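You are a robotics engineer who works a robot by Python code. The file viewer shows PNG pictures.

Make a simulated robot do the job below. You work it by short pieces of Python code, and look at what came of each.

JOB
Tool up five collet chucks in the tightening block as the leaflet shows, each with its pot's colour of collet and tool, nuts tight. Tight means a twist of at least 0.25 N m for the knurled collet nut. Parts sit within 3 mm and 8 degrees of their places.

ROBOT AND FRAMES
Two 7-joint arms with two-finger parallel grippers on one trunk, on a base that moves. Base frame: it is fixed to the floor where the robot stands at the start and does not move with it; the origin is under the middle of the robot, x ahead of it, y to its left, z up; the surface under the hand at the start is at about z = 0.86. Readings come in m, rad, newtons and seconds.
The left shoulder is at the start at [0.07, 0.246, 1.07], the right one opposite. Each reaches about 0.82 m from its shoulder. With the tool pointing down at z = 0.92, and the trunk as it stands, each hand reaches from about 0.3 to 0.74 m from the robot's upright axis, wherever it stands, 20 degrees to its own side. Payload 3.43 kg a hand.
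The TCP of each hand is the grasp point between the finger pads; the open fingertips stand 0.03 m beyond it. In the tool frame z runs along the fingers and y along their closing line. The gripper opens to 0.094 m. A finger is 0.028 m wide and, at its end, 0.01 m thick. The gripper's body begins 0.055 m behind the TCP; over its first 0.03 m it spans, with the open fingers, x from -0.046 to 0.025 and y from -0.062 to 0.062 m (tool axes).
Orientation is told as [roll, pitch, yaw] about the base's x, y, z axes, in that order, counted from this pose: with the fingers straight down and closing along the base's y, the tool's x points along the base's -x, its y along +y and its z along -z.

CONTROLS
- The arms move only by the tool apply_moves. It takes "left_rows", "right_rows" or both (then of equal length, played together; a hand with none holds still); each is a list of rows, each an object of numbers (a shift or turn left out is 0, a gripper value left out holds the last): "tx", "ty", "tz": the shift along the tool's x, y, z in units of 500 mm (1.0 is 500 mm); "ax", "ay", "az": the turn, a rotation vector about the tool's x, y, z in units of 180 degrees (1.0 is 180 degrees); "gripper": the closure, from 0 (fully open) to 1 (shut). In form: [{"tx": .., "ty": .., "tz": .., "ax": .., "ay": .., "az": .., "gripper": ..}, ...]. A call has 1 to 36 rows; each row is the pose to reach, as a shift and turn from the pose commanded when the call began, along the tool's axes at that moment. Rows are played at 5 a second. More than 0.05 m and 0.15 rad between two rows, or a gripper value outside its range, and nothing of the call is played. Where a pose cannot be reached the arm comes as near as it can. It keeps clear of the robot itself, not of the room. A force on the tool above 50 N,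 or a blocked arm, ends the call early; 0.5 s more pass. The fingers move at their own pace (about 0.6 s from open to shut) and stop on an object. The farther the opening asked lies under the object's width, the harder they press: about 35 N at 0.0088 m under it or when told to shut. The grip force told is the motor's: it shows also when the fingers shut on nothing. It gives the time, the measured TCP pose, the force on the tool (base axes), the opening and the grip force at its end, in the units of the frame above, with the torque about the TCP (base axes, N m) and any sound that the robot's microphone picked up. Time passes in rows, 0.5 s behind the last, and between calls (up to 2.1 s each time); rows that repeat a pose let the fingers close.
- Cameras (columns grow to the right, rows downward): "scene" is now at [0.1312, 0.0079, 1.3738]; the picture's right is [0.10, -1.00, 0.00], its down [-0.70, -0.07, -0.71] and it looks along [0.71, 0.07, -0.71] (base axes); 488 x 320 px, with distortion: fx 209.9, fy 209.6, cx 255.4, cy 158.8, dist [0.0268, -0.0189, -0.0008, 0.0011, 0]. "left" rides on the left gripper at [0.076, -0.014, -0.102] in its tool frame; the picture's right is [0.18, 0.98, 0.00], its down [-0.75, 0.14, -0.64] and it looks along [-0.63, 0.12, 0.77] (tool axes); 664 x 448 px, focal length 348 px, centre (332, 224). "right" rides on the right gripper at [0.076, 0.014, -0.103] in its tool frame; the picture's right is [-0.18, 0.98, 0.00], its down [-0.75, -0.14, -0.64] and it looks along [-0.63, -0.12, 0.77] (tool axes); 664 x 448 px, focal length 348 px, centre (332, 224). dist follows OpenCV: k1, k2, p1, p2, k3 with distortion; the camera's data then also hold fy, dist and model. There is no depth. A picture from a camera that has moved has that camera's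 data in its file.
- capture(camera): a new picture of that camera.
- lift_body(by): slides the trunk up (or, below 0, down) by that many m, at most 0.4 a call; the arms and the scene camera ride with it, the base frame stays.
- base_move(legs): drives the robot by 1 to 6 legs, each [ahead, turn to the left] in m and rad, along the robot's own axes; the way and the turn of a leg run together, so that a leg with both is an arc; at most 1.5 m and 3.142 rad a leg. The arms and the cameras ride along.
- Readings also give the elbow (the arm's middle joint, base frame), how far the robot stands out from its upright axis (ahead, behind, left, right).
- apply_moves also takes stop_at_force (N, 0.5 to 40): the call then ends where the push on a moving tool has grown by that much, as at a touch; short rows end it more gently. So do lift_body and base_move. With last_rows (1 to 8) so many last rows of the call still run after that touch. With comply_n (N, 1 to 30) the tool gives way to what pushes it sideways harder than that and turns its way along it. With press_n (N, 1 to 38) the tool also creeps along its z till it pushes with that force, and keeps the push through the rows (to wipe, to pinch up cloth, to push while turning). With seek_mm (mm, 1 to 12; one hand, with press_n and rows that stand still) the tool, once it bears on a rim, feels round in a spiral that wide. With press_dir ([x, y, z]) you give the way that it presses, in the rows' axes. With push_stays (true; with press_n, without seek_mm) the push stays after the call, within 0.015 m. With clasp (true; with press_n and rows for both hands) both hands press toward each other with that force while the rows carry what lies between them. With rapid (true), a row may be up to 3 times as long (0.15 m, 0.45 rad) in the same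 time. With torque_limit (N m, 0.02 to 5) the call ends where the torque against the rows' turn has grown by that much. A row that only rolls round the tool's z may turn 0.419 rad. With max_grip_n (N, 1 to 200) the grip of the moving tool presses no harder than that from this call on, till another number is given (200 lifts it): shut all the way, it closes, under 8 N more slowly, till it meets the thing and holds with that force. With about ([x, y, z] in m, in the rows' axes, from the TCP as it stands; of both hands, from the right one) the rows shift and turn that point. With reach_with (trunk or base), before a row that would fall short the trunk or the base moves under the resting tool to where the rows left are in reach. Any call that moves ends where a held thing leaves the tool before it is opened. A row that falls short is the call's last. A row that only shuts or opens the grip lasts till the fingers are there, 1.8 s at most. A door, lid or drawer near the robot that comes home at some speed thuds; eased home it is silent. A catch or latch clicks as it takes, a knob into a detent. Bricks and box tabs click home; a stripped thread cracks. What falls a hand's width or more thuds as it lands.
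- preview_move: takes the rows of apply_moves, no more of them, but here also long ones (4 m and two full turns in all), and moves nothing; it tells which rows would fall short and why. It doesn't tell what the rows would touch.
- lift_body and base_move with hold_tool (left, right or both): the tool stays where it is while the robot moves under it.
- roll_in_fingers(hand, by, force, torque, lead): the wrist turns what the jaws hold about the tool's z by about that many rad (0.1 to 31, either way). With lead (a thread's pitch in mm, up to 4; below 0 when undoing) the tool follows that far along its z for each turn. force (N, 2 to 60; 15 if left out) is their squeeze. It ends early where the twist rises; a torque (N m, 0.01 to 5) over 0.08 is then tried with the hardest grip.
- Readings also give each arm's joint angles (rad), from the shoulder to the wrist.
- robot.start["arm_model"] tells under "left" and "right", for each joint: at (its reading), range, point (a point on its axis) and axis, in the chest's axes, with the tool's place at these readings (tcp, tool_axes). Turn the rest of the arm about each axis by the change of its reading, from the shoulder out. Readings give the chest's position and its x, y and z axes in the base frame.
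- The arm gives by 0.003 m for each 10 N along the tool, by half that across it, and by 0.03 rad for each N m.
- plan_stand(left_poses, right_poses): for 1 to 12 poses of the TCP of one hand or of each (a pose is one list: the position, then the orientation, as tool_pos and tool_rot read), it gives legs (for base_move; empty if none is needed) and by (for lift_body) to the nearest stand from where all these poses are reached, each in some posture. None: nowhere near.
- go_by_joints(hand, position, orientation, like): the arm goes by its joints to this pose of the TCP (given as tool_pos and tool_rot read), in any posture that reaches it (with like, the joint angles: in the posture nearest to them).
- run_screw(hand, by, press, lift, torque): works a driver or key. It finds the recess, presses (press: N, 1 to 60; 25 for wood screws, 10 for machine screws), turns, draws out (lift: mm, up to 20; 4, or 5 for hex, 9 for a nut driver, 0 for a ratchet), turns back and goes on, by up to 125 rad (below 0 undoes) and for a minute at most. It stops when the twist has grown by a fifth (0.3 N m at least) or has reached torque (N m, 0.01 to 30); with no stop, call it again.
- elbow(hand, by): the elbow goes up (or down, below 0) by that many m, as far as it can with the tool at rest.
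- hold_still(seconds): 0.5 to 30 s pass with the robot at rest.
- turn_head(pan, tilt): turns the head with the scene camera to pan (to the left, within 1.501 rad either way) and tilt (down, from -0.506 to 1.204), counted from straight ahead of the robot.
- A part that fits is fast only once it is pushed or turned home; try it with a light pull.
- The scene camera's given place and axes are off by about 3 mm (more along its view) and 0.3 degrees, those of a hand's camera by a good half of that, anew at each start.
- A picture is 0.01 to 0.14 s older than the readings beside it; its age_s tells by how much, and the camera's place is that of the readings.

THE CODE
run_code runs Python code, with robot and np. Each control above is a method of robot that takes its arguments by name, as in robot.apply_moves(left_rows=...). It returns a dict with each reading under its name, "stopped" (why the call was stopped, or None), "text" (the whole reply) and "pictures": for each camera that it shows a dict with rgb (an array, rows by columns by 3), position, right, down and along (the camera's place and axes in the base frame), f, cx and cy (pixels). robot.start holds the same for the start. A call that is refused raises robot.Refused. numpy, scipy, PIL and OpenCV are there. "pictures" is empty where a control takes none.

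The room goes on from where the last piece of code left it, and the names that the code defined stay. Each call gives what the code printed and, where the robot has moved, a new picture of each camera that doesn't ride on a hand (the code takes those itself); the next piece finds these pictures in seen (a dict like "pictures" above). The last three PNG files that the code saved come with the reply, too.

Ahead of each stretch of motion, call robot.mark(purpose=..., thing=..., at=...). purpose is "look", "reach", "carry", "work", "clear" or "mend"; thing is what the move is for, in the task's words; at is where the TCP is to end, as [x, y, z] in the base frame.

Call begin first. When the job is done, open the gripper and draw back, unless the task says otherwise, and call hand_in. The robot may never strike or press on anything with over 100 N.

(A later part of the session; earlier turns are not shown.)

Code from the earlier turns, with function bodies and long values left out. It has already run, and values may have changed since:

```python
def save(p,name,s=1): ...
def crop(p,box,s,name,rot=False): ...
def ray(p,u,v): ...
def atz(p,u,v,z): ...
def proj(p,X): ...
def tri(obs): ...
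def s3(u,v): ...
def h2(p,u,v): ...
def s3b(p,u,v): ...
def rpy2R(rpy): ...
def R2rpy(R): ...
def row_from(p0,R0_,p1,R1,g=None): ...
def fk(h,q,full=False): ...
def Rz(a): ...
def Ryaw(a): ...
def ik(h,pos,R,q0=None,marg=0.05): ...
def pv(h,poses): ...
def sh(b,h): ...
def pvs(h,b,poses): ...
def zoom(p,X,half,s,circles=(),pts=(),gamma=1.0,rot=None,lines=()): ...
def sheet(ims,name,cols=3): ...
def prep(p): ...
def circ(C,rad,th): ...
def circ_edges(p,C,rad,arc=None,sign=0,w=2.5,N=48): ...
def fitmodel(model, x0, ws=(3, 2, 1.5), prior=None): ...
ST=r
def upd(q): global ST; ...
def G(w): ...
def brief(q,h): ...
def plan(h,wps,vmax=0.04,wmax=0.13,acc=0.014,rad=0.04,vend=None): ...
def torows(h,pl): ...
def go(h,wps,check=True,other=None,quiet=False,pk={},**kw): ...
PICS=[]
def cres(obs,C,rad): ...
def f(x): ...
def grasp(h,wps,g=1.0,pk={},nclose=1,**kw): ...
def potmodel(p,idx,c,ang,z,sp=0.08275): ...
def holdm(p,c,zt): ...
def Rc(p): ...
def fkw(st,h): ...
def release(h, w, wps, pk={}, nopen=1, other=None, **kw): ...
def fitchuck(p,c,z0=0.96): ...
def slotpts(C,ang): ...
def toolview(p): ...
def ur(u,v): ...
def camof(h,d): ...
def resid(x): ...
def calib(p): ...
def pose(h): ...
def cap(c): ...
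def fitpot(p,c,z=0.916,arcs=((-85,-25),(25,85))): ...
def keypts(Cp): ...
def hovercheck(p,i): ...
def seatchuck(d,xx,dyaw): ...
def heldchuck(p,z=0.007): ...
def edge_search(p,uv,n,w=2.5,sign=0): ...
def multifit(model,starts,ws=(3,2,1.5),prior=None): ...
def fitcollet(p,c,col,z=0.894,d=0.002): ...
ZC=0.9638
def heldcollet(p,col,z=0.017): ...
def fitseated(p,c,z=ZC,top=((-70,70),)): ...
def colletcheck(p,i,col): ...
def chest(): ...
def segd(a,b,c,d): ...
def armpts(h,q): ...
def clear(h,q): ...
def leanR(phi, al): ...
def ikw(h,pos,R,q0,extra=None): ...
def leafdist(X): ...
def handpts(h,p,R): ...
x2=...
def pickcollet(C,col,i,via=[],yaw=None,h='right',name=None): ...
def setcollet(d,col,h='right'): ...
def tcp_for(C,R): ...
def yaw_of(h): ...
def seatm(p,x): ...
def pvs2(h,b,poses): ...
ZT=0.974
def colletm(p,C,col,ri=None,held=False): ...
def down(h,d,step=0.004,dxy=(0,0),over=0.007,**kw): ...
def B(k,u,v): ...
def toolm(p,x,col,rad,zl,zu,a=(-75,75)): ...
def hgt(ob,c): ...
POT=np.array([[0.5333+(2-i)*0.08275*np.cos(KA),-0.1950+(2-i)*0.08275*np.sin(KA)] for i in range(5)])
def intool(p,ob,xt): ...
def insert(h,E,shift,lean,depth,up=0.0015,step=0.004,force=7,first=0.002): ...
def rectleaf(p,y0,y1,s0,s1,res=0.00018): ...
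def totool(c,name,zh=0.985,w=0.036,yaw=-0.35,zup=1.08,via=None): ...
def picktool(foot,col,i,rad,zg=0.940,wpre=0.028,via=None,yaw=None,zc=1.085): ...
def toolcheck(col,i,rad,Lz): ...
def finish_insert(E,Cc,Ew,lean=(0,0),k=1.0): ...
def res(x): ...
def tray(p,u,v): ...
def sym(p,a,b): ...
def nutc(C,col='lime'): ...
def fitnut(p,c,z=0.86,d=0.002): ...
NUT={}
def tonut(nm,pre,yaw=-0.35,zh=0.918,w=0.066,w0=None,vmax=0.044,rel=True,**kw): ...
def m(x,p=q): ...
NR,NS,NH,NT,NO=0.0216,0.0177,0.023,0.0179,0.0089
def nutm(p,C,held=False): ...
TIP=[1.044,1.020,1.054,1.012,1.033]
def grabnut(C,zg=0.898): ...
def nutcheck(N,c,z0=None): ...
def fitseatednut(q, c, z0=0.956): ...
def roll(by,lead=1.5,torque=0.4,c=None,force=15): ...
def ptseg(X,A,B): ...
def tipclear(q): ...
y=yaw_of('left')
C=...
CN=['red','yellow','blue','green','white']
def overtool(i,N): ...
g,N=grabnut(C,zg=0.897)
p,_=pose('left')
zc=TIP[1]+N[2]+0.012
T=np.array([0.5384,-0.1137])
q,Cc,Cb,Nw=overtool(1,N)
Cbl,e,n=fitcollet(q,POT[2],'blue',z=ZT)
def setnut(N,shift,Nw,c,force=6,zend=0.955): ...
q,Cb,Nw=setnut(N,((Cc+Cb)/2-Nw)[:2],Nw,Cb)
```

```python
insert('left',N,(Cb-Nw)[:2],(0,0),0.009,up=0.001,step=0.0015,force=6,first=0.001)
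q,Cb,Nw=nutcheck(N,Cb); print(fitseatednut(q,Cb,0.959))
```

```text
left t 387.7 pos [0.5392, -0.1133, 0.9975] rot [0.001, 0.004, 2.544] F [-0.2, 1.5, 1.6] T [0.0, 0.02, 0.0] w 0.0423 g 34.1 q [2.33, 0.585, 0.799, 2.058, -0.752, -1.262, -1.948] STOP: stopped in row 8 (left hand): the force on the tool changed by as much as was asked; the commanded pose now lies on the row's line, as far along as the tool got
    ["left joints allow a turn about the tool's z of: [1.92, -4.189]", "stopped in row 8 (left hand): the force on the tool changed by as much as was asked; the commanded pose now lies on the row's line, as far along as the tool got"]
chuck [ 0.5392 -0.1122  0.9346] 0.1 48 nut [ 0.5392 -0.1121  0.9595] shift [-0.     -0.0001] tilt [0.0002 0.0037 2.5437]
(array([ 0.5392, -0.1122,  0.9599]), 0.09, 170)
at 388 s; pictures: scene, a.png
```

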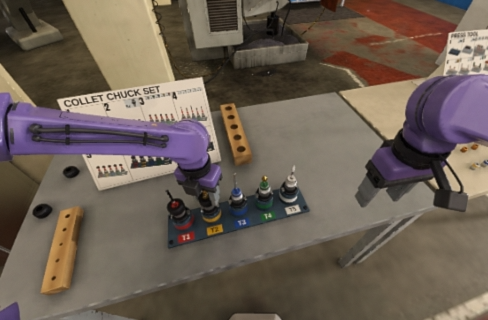

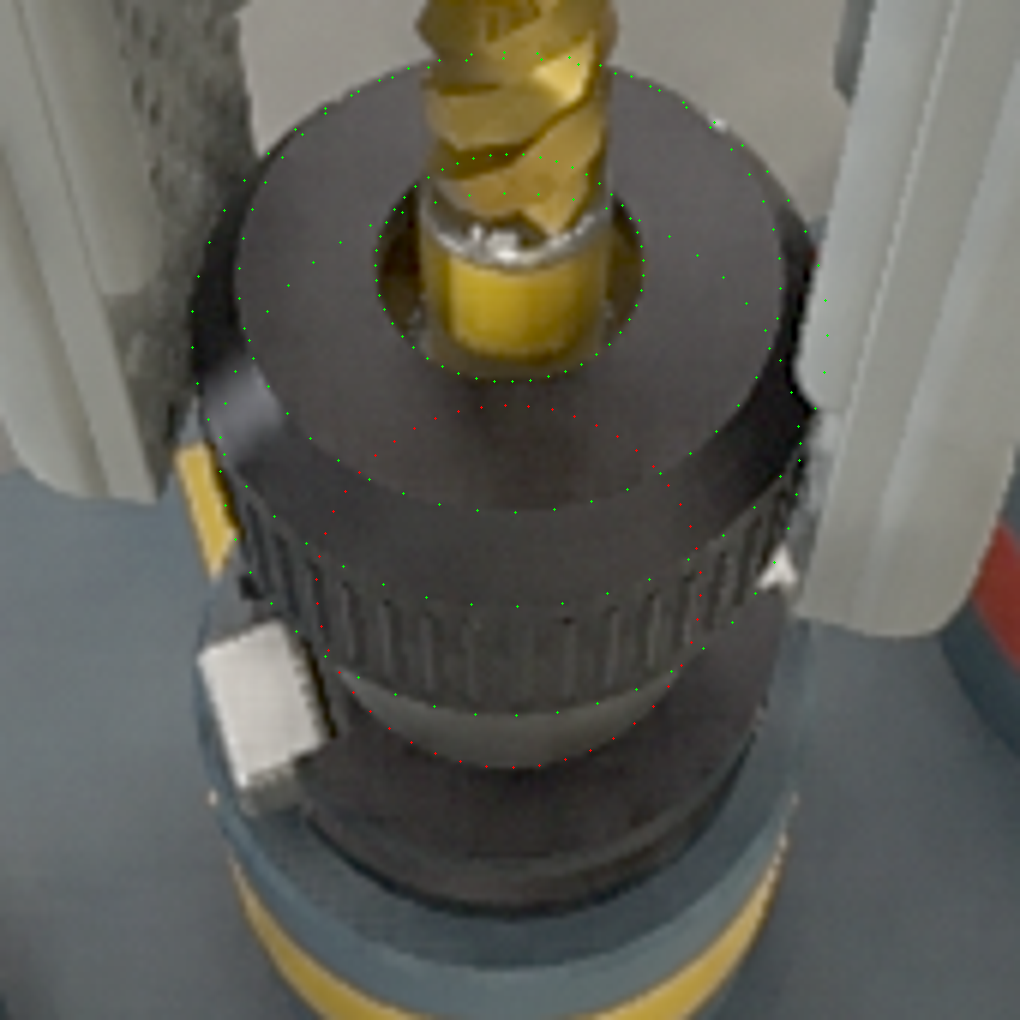

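```python
robot.mark(purpose='work',thing='screw the collet nut tight on T2',at=[Cb[0],Cb[1],0.992])
r,q,x=roll(27,lead=1.5); print(ST['left_elbow']); crop(q,(0,0,664,448),2,'left.png',True)
```

```text
left t 453.2 pos [0.5382, -0.1131, 0.9926] rot [0.002, -0.018, 0.987] F [-1.5, 0.3, 0.2] T [-0.02, -0.01, 0.0] w 0.0646 g 0.0 q [1.438, 0.799, 1.74, 2.054, -0.915, -2.091, -3.005] STOP: None
    ['fingers rolled: 17.279', 'strokes: 7']
nut [ 0.5387 -0.1135  0.9557] 0.15 125 tcp [ 0.5385 -0.1133  0.993 ] [ 0.0015 -0.0172  0.9868]
[0.5114, 0.2158, 1.1456]
at 453 s; pictures: scene, a.png, left.png
```

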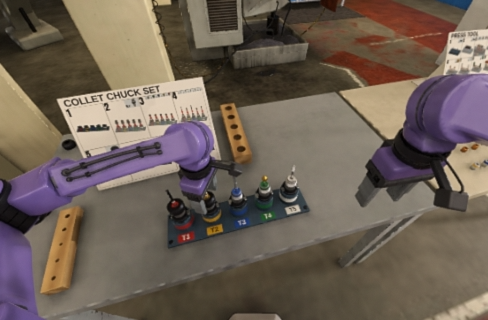

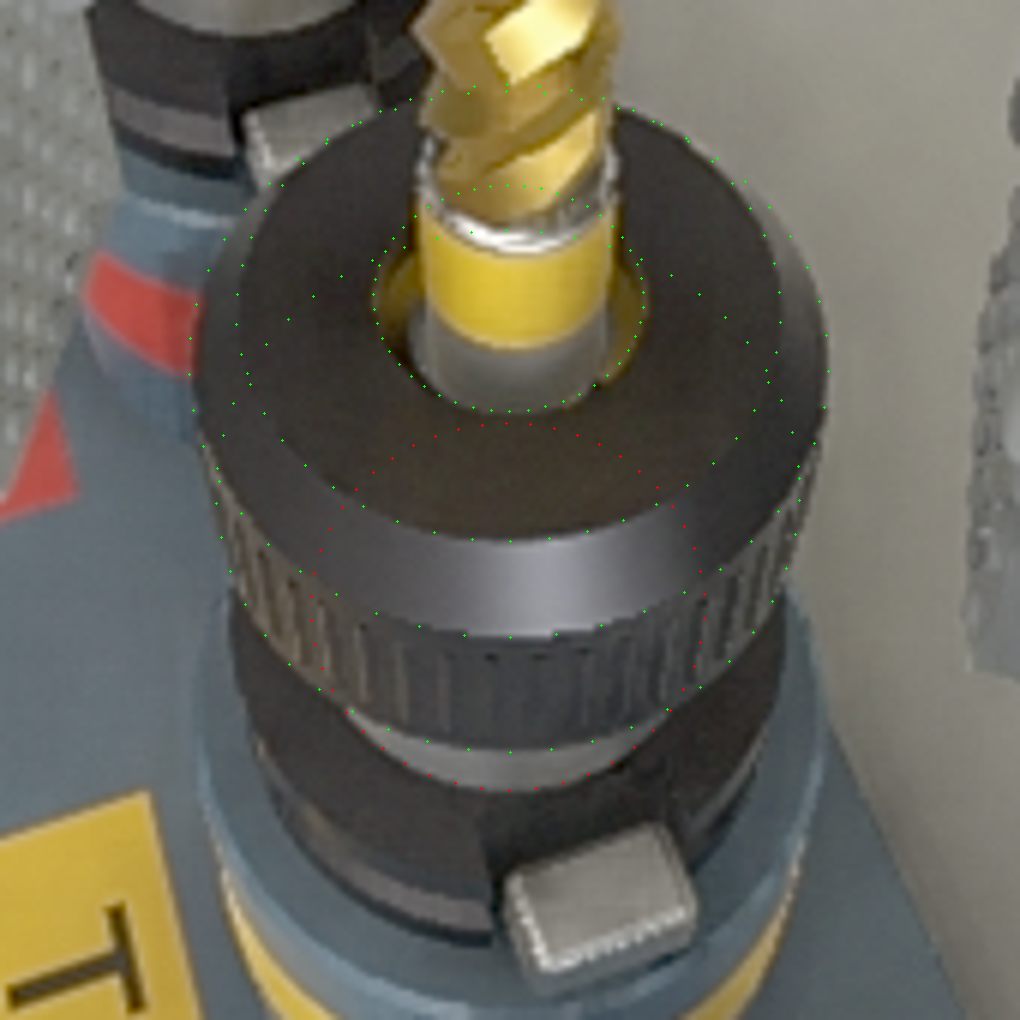

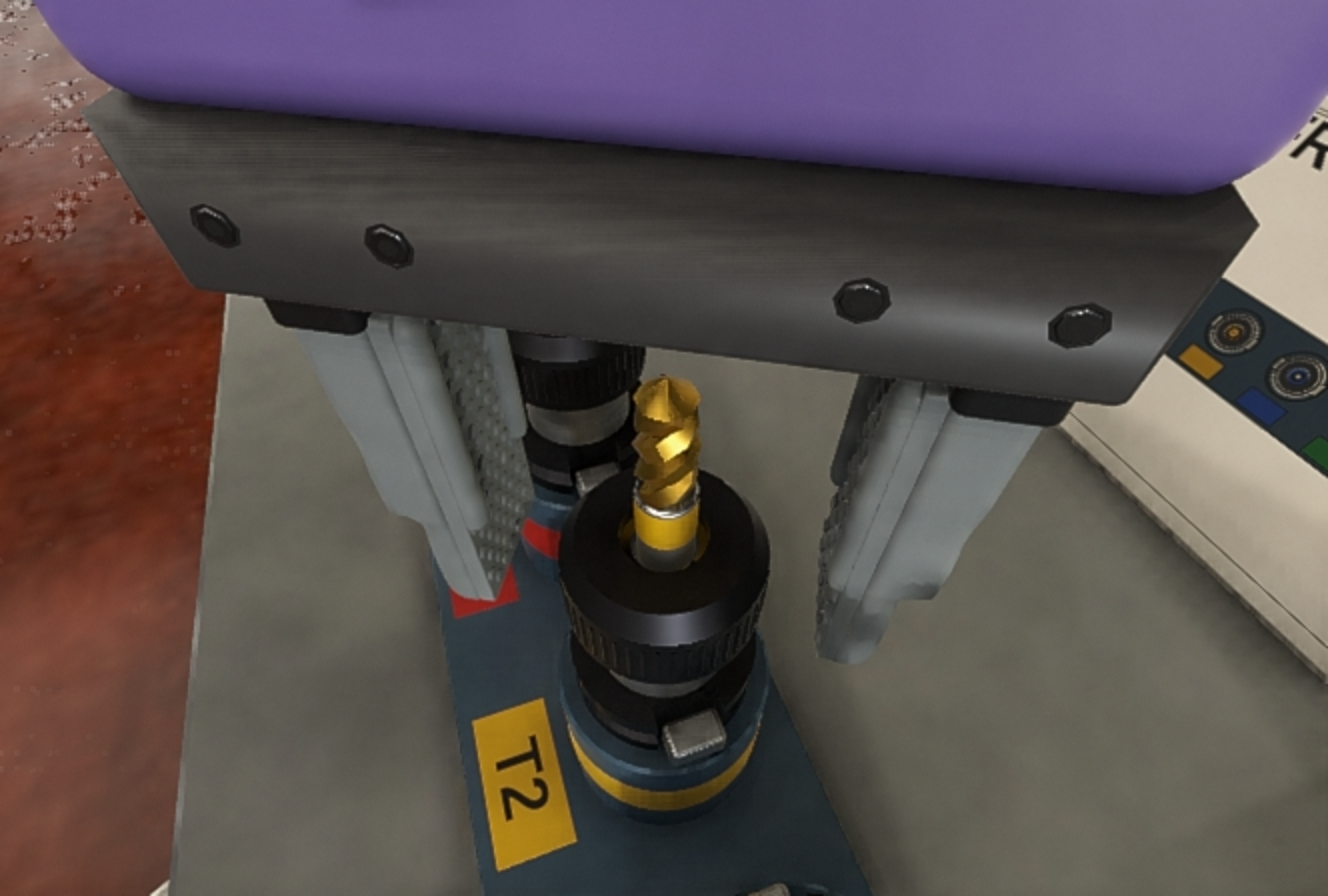

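```python
def windrows(a):
    n=int(np.ceil(abs(a)/0.36))+1; t=np.linspace(0,1,n+1)[1:]
    s=np.interp(t,[0,1/n,1-1/n,1],[0,0.55/(n-0.9),1-0.55/(n-0.9),1])
    return [dict(az=float(a*v/np.pi)) for v in s]
rows=windrows(-4.4); print(np.diff([0]+[r['az']*np.pi for r in rows]))
t=robot.preview_move(left_rows=rows)['text']; print(t)
assert 'every row is in reach' in t
r=upd(robot.apply_moves(left_rows=rows)); brief(r,'left')
q=cap('left'); x,e,n=fitseatednut(q,Cb,0.956); print(x,e,n,'axis off',(q['fp']+q['fR']@[0,0,0.028])[:2]-x[:2],R2rpy(q['fR']))
```

```text
[-0.1847 -0.3359 -0.3359 -0.3359 -0.3359 -0.3359 -0.3359 -0.3359 -0.3359 -0.3359 -0.3359 -0.3359 -0.3359 -0.1847]
every row is in reach
left t 456.6 pos [0.5387, -0.1135, 0.9926] rot [0.017, 0.011, -0.903] F [0.7, 0.9, -1.0] T [-0.03, -0.02, 0.03] w 0.0646 g 0.1 q [2.108, 0.7, 1.035, 2.051, -0.846, -1.503, 1.063] STOP: None
    ["left joints allow a turn about the tool's z of: [4.887, -3.142]"]
[ 0.5383 -0.1129  0.9552] 0.2 171 axis off [0.0003 0.    ] [ 0.0154  0.0106 -0.9033]
at 457 s; pictures: scene
```

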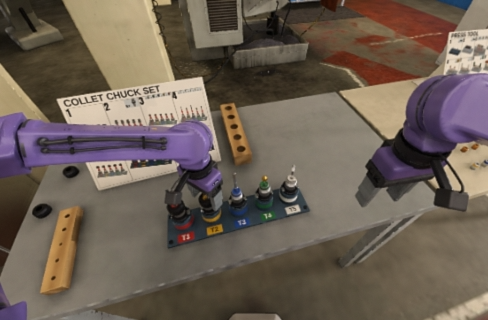

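```python
r,q,x=roll(12,lead=1.5); print(ST['left_elbow']); crop(q,(0,0,664,448),2,'left.png',True)
```

```text
left t 474.2 pos [0.5399, -0.1145, 0.992] rot [-0.002, 0.005, 2.783] F [0.3, 0.8, 0.5] T [0.01, -0.01, 0.01] w 0.0661 g 0.1 q [1.957, 0.766, 1.194, 2.053, -0.892, -1.621, -1.468] STOP: the twist at the wrist rose to the torque asked for
    ['fingers rolled: 2.88', 'strokes: 3', 'stopped: the twist at the wrist rose to the torque asked for']
nut [ 0.5394 -0.113   0.9543] 0.15 162 tcp [ 0.5406 -0.1139  0.9919] [-0.0028  0.0049  2.7826]
[0.5036, 0.2117, 1.2476]
at 474 s; pictures: scene, a.png, left.png
```

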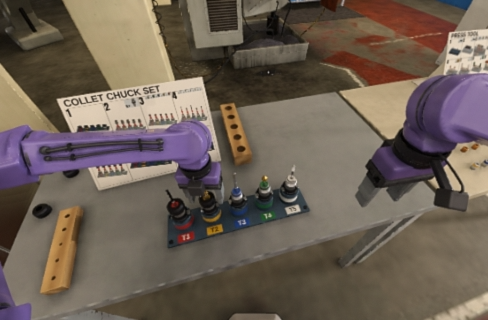

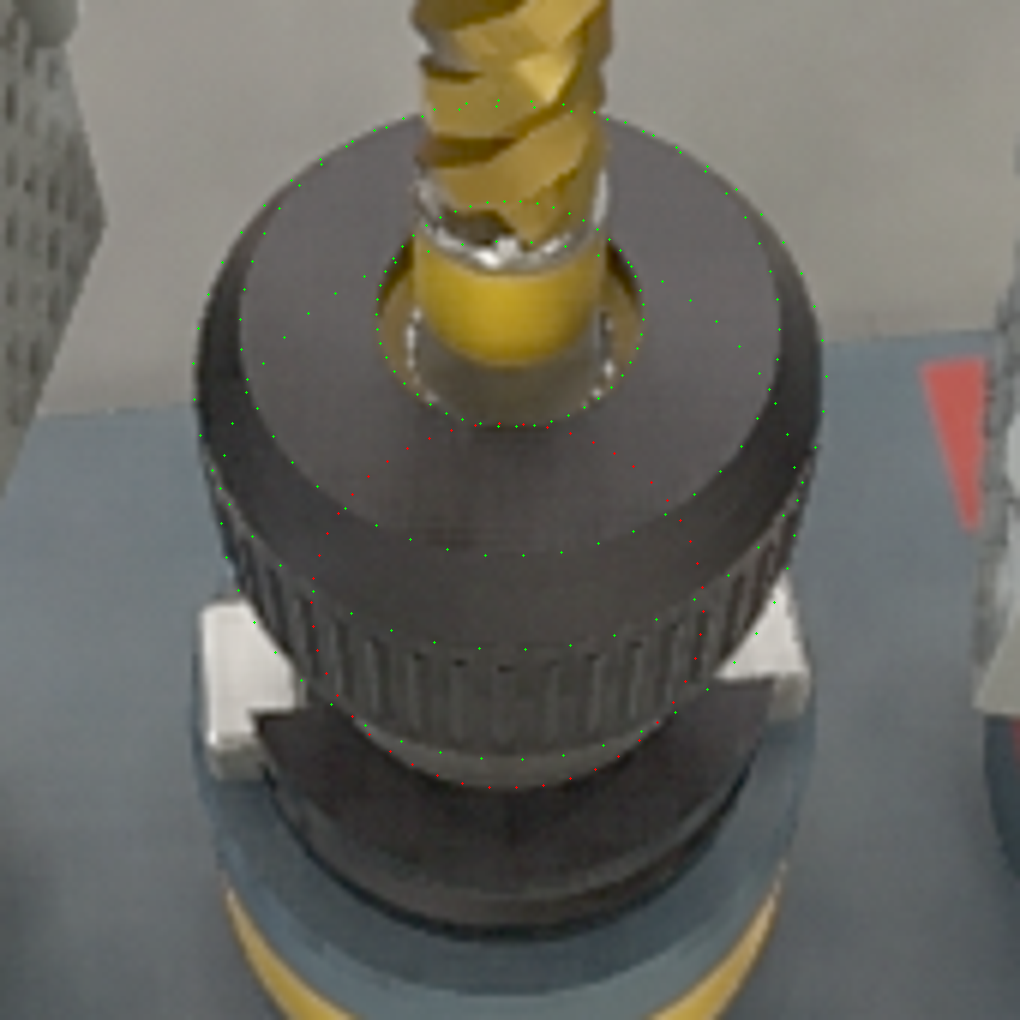

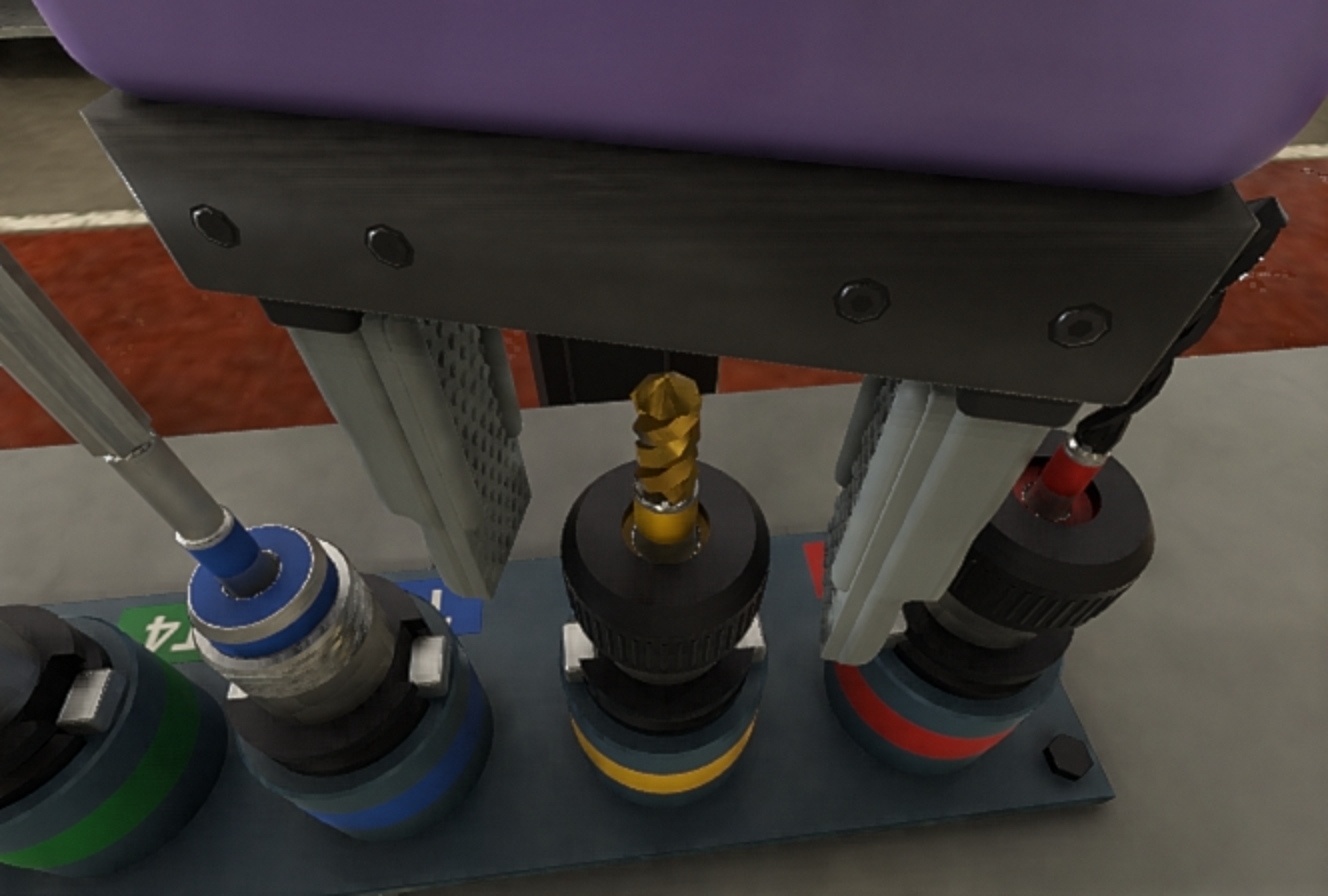

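```python
p,_=pose('left'); y=yaw_of('left'); y1=2*np.pi-0.4
q,C=tonut('A',[dict(p=(p[0],p[1],1.092),yaw=y+0.15,r=0.025),dict(p=(0.62,0.08,1.09),yaw=y+0.15+0.42*(y1-y-0.15),r=0.08),dict(p=(0.705,0.33,1.04),yaw=y1-0.25,r=0.05)],yaw=y1,zh=0.92,rel=False)
print(ST['left_elbow'])
```

```text
left t 480.9 pos [0.7243, 0.3873, 0.9247] rot [0.003, -0.002, -0.401] F [-0.3, 0.4, -0.4] T [0.0, 0.02, -0.01] w 0.0661 g 0.0 q [2.199, 1.377, 0.592, 1.126, -0.857, -1.545, 0.042] STOP: None
    ["left joints allow a turn about the tool's z of: [2.967, -3.665]"]
[0.7262 0.3836 0.86  ] 0.3 284 off [ 0.0023 -0.0037 -0.0637]
[0.3975, 0.3547, 1.1984]
at 481 s; pictures: scene, left.png, a.png
```

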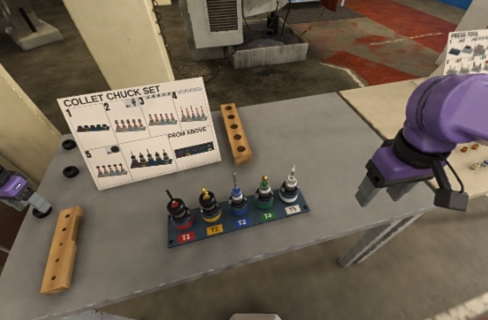

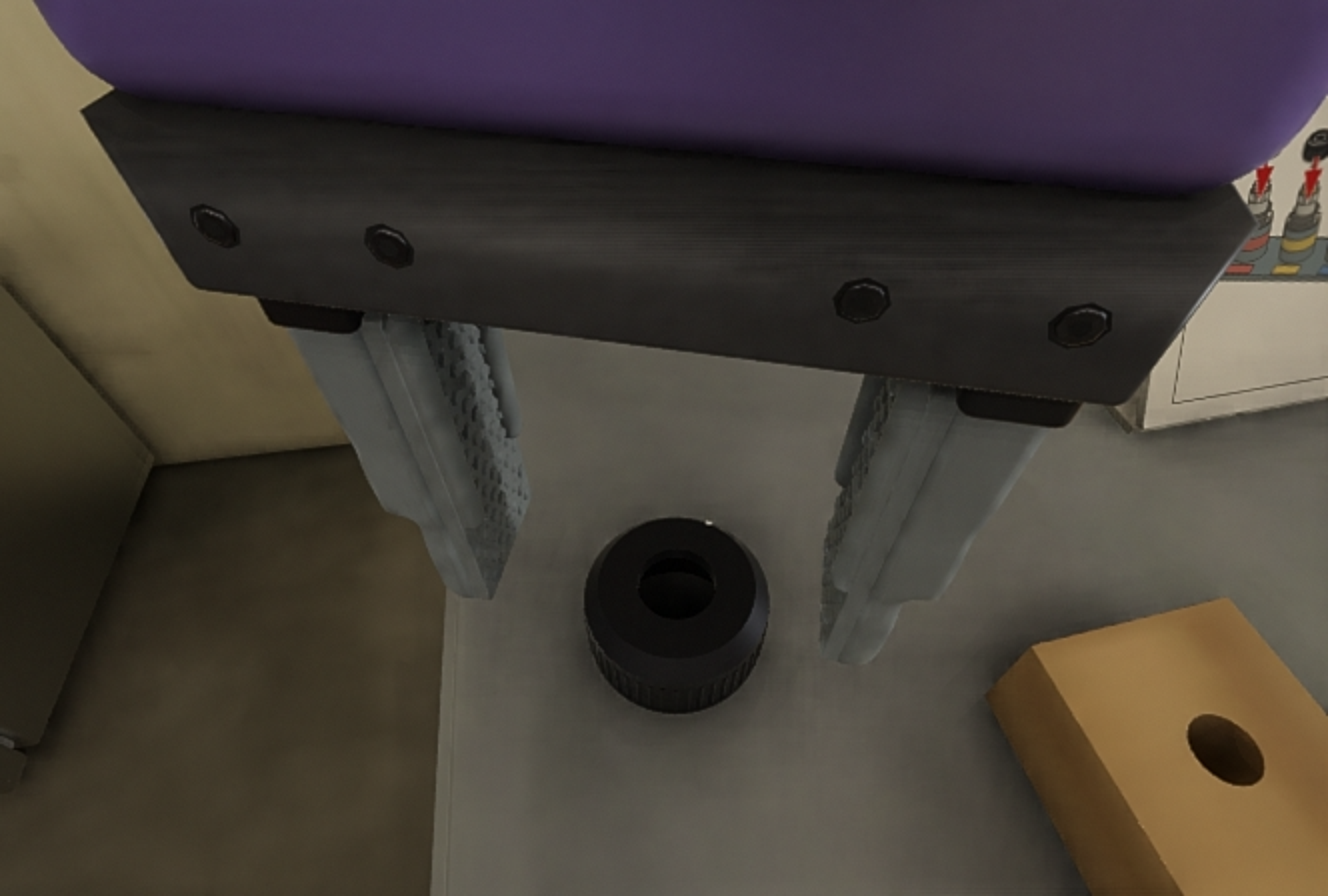

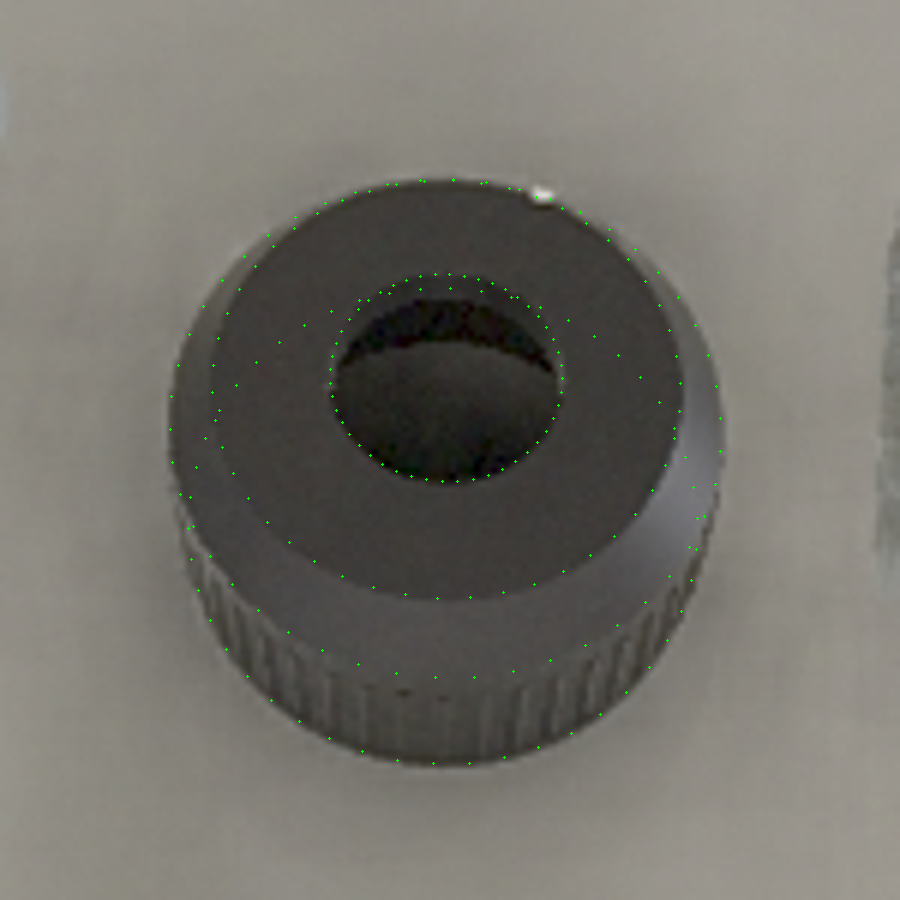

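```python
def fitnut3(p,C,held=False):
    x,e,n=multifit(lambda x:nutm(p,x,held)+([(p,np.array(x)+[0,0,NH],NT,(160,200),1)] if held else []),[np.array(C)+[0,0,b] for b in (-0.002,0,0.002)]); return x,round(e,2),n
x,e,n=fitnut3(q,C); print(x,e,n,'rel',x-q['fp'])
for p_ in PICS:
    if p_['cam']=='left' and p_['clock'] in (282.4,376.4):
        c=NUT['D'] if p_['clock']<300 else NUT['E']; c,_,_=fitnut(p_,c,d=0.003); print(fitnut3(p_,c))
assert abs(x[2]-0.86)<0.004
g,N=grabnut(x,zg=x[2]+0.0425)
x2,e,n=fitnut3(g,g['fp']+g['fR']@N,True); print(x2,e,n,'tool frame',g['fR'].T@(x2-g['fp']))
```

```text
[0.7256 0.3837 0.8612] 0.09 284 rel [ 0.0016 -0.0036 -0.0625]
Traceback (most recent call last):
  File "code132", line 5, in <module>
    if p_['cam']=='left' and p_['clock'] in (282.4,376.4):
                             ~~^^^^^^^^^
KeyError: 'clock'
at 481 s; pictures: none, as the robot has not moved
```

```python
g,N=grabnut(x,zg=x[2]+0.0425)
x2,e,n=fitnut3(g,g['fp']+g['fR']@N,True); print(x2,e,n,'tool frame',g['fR'].T@(x2-g['fp']))
```

```text
left t 482.6 pos [0.726, 0.3826, 0.9045] rot [0.002, 0.001, -0.396] F [-0.9, -0.2, -0.9] T [-0.02, -0.04, -0.02] w 0.0403 g 34.8 q [2.135, 1.347, 0.578, 1.112, -0.833, -1.464, 0.01] STOP: None
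    ["left joints allow a turn about the tool's z of: [2.967, -3.665]"]
nut bottom below TCP 0.043276019215592876
nut in tool frame [-0.0004 -0.0002  0.0433] 0.25976943813478276 144
[0.7254 0.3828 0.8605] 0.13 192 tool frame [-0.0001 -0.0002  0.0428]
at 483 s; pictures: scene, b.png
```

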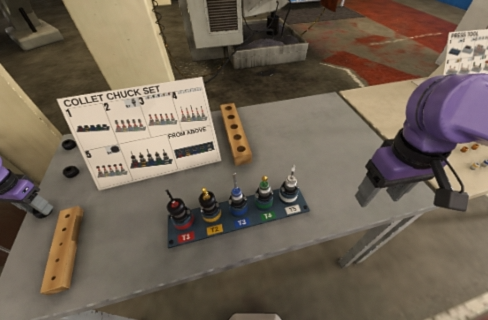

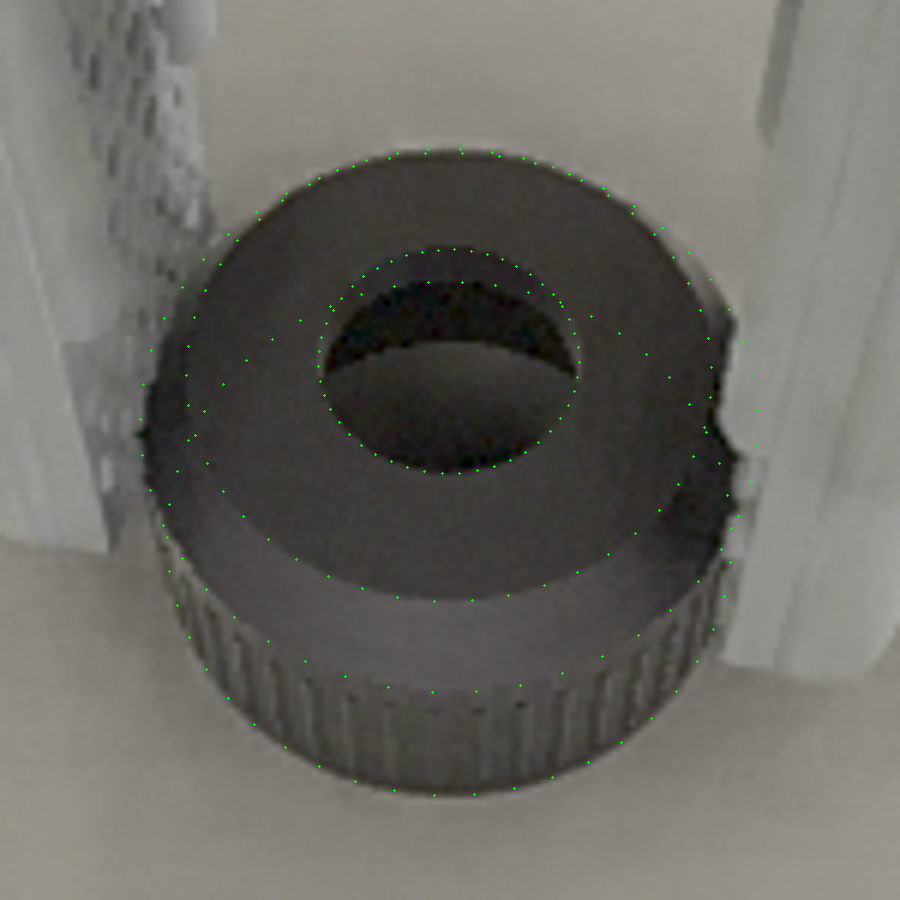

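```python
N=g['fR'].T@(x2-g['fp'])
robot.mark(purpose='carry',thing='collet nut over the blue tool onto the chuck in T3',at=[POT[2][0],POT[2][1],1.002])
p,_=pose('left'); TIP[2]=1.0545; zc=TIP[2]+N[2]+0.012; T=np.array([0.5338,-0.195])
go('left',[dict(p=(p[0],p[1],0.97),r=0.04),dict(p=(0.62,0.06,zc+0.008),r=0.1),dict(p=(T[0],T[1],zc+0.008),r=0.008),dict(p=(T[0],T[1],zc-0.004))],pk=dict(vmax=0.04,acc=0.01))
q,Cc,Cb,Nw=overtool(2,N)
x2,e,n=fitnut3(q,Nw,True); print('nut in hand',q['fR'].T@(x2-q['fp']),e,n)
```

```text
left t 487.5 pos [0.5359, -0.1963, 1.1057] rot [-0.001, 0.0, -0.398] F [-0.2, 0.1, -0.5] T [-0.02, 0.0, -0.01] w 0.0403 g 36.1 q [2.37, 0.38, 1.028, 1.761, -0.401, -1.562, 1.471] STOP: None
    ["left joints allow a turn about the tool's z of: [5.411, -2.269]"]
collet [ 0.5327 -0.1957  0.974 ] 0.27 122 chuck [ 0.5328 -0.1958  0.9346] 0.08 47 nut [ 0.5353 -0.1965  1.0625] shift [-0.0026  0.0008] [-0.0025  0.0007] tilt [-0.0016 -0.0006 -0.3985]
nut in hand [-0.0002 -0.0002  0.0428] 0.12 142
at 488 s; pictures: scene, left.png, a.png
```

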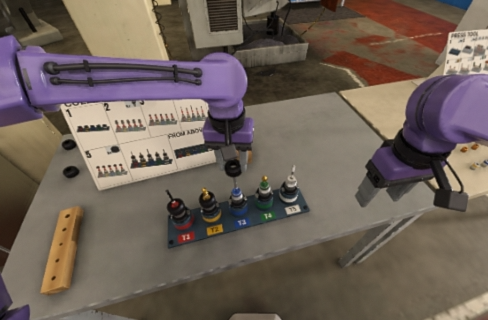

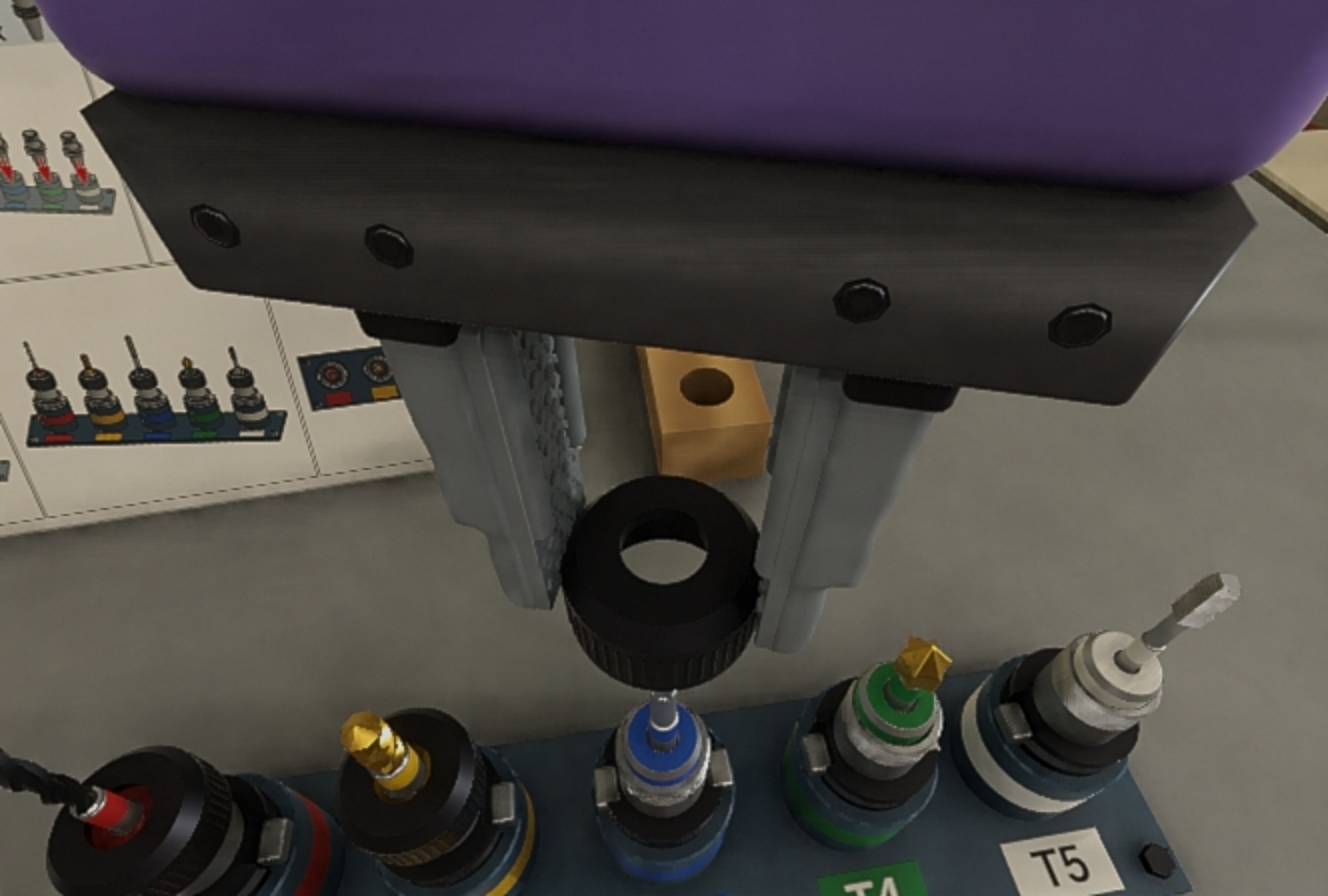

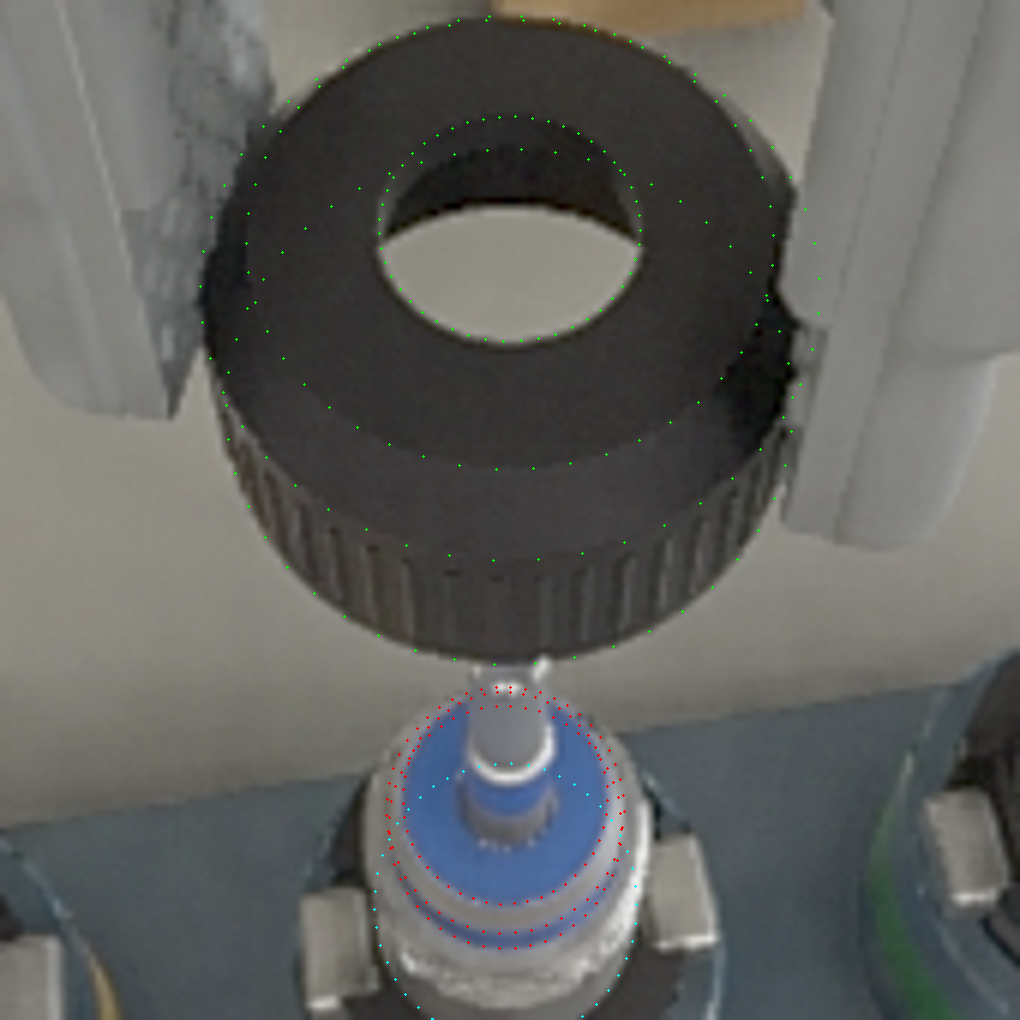

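```python
qT3=q
down('left',Nw[2]-0.9685,step=0.005,dxy=(Cc-Nw)[:2]*0.85,over=0.01,stop_at_force=6)
q,Cb,Nw=nutcheck(N,Cc)
```

```text
left t 491.8 pos [0.5335, -0.1941, 1.0102] rot [0.0, 0.0, -0.398] F [0.3, -0.3, -1.9] T [0.02, -0.04, 0.01] w 0.0403 g 35.2 q [2.232, 0.36, 0.949, 1.845, -0.641, -1.33, 1.47] STOP: None
    ["left joints allow a turn about the tool's z of: [5.411, -2.443]"]
chuck [ 0.5335 -0.1949  0.9346] 0.07 48 nut [ 0.5335 -0.1943  0.9675] shift [-0.     -0.0006] tilt [-0.0017  0.0007 -0.3974]
at 492 s; pictures: scene, a.png
```

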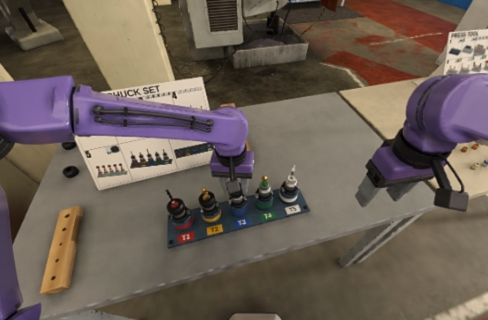

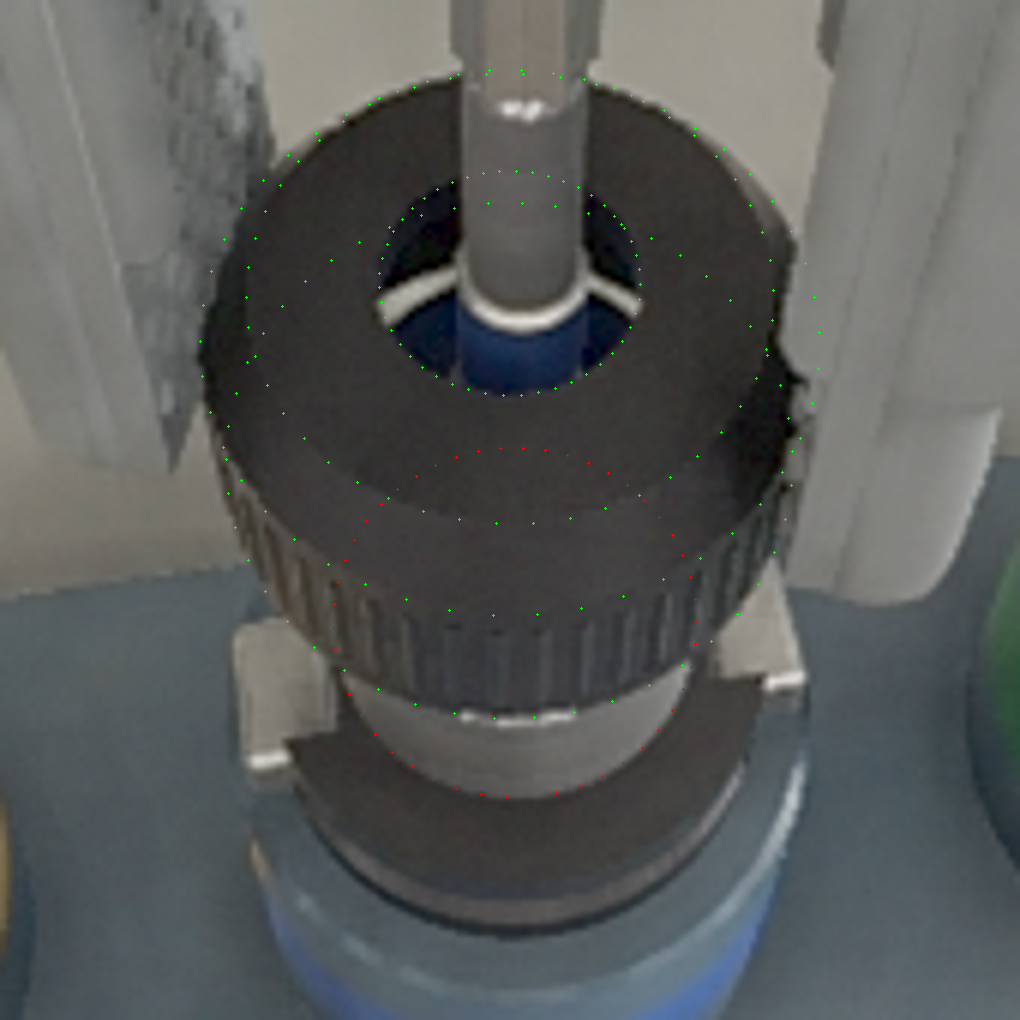

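```python
insert('left',N,(Cb-Nw)[:2]*0.8,(0,0),0.0125,up=0,step=0.0015,force=5)
q,Cb,Nw=nutcheck(N,Cb); print(fitseatednut(q,Cb,0.959),q['fp'])
```

```text
left t 494.4 pos [0.5333, -0.1951, 1.0006] rot [0.002, -0.007, -0.399] F [-0.2, -1.8, 0.4] T [-0.03, -0.01, 0.0] w 0.0403 g 35.1 q [2.208, 0.356, 0.948, 1.848, -0.681, -1.311, 1.482] STOP: stopped in row 9 (left hand): the force on the tool changed by as much as was asked; the commanded pose now lies on the row's line, as far along as the tool got
    ["left joints allow a turn about the tool's z of: [5.411, -2.269]", "stopped in row 9 (left hand): the force on the tool changed by as much as was asked; the commanded pose now lies on the row's line, as far along as the tool got"]
chuck [ 0.5329 -0.1956  0.9346] 0.08 48 nut [ 0.5333 -0.1957  0.9587] shift [-0.0004  0.0001] tilt [ 0.001  -0.0067 -0.3987]
(array([ 0.533 , -0.1956,  0.959 ]), 0.11, 192) [ 0.533  -0.1953  1.0015]
at 494 s; pictures: scene, a.png
```

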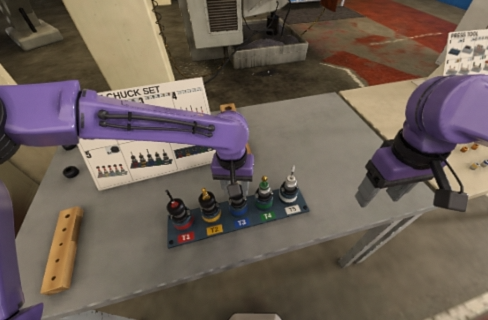

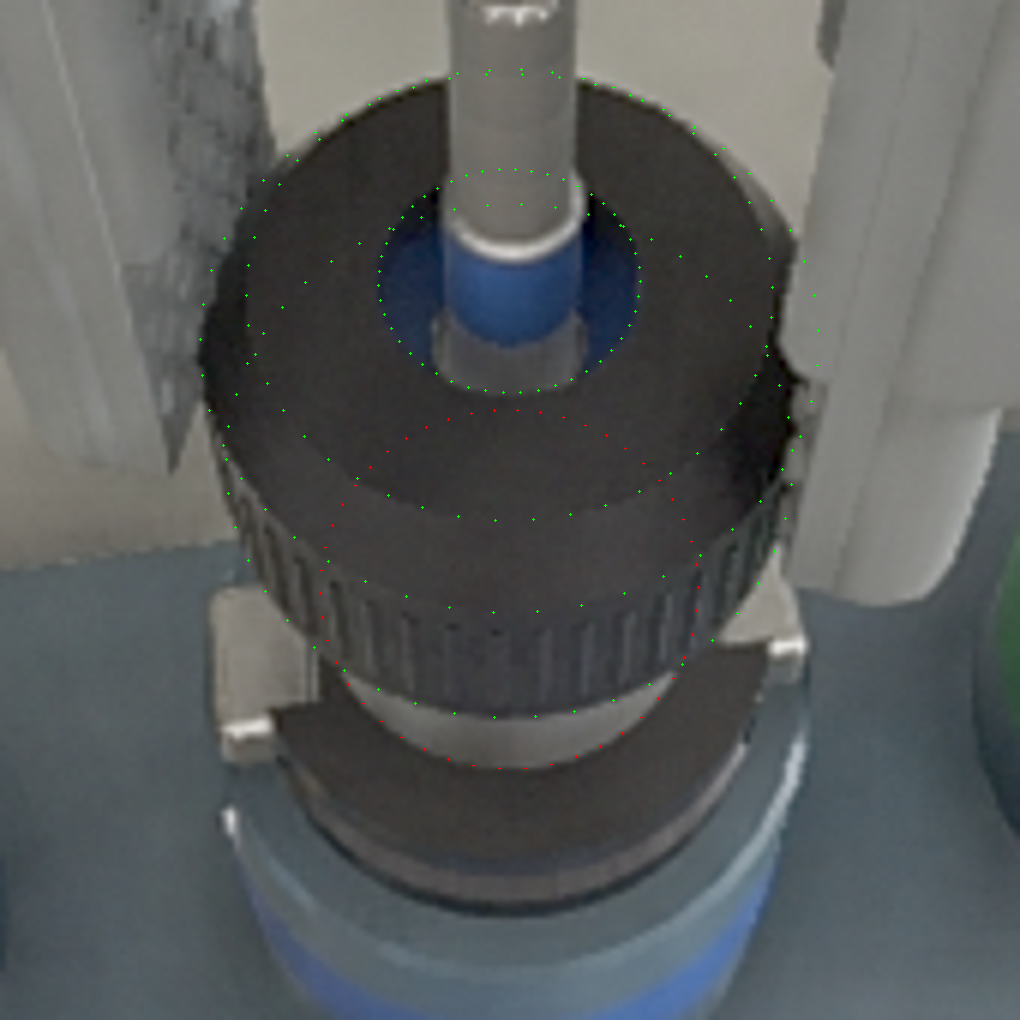

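```python
robot.mark(purpose='work',thing='screw the collet nut tight on T3',at=[Cb[0],Cb[1],1.001])
r,q,x=roll(12.4,lead=0.15); print(ST['left_elbow'],r['left_mean force']); crop(q,(0,0,664,448),2,'left.png',True)
```

```text
left t 535.2 pos [0.5338, -0.1958, 0.9997] rot [0.004, -0.002, 2.921] F [-0.1, 0.5, -0.5] T [-0.01, 0.0, -0.02] w 0.0618 g 0.0 q [2.023, 0.454, 1.14, 1.841, -0.784, -1.501, -1.347] STOP: None
    ['fingers rolled: 12.392', 'strokes: 5']
nut [ 0.5338 -0.1953  0.9561] 0.11 190 tcp [ 0.5341 -0.1956  0.9994] [ 0.0041 -0.0024  2.9198]
[0.5106, 0.1285, 1.2817] [-0.11, -0.2, -0.06]
at 535 s; pictures: scene, a.png, left.png
```

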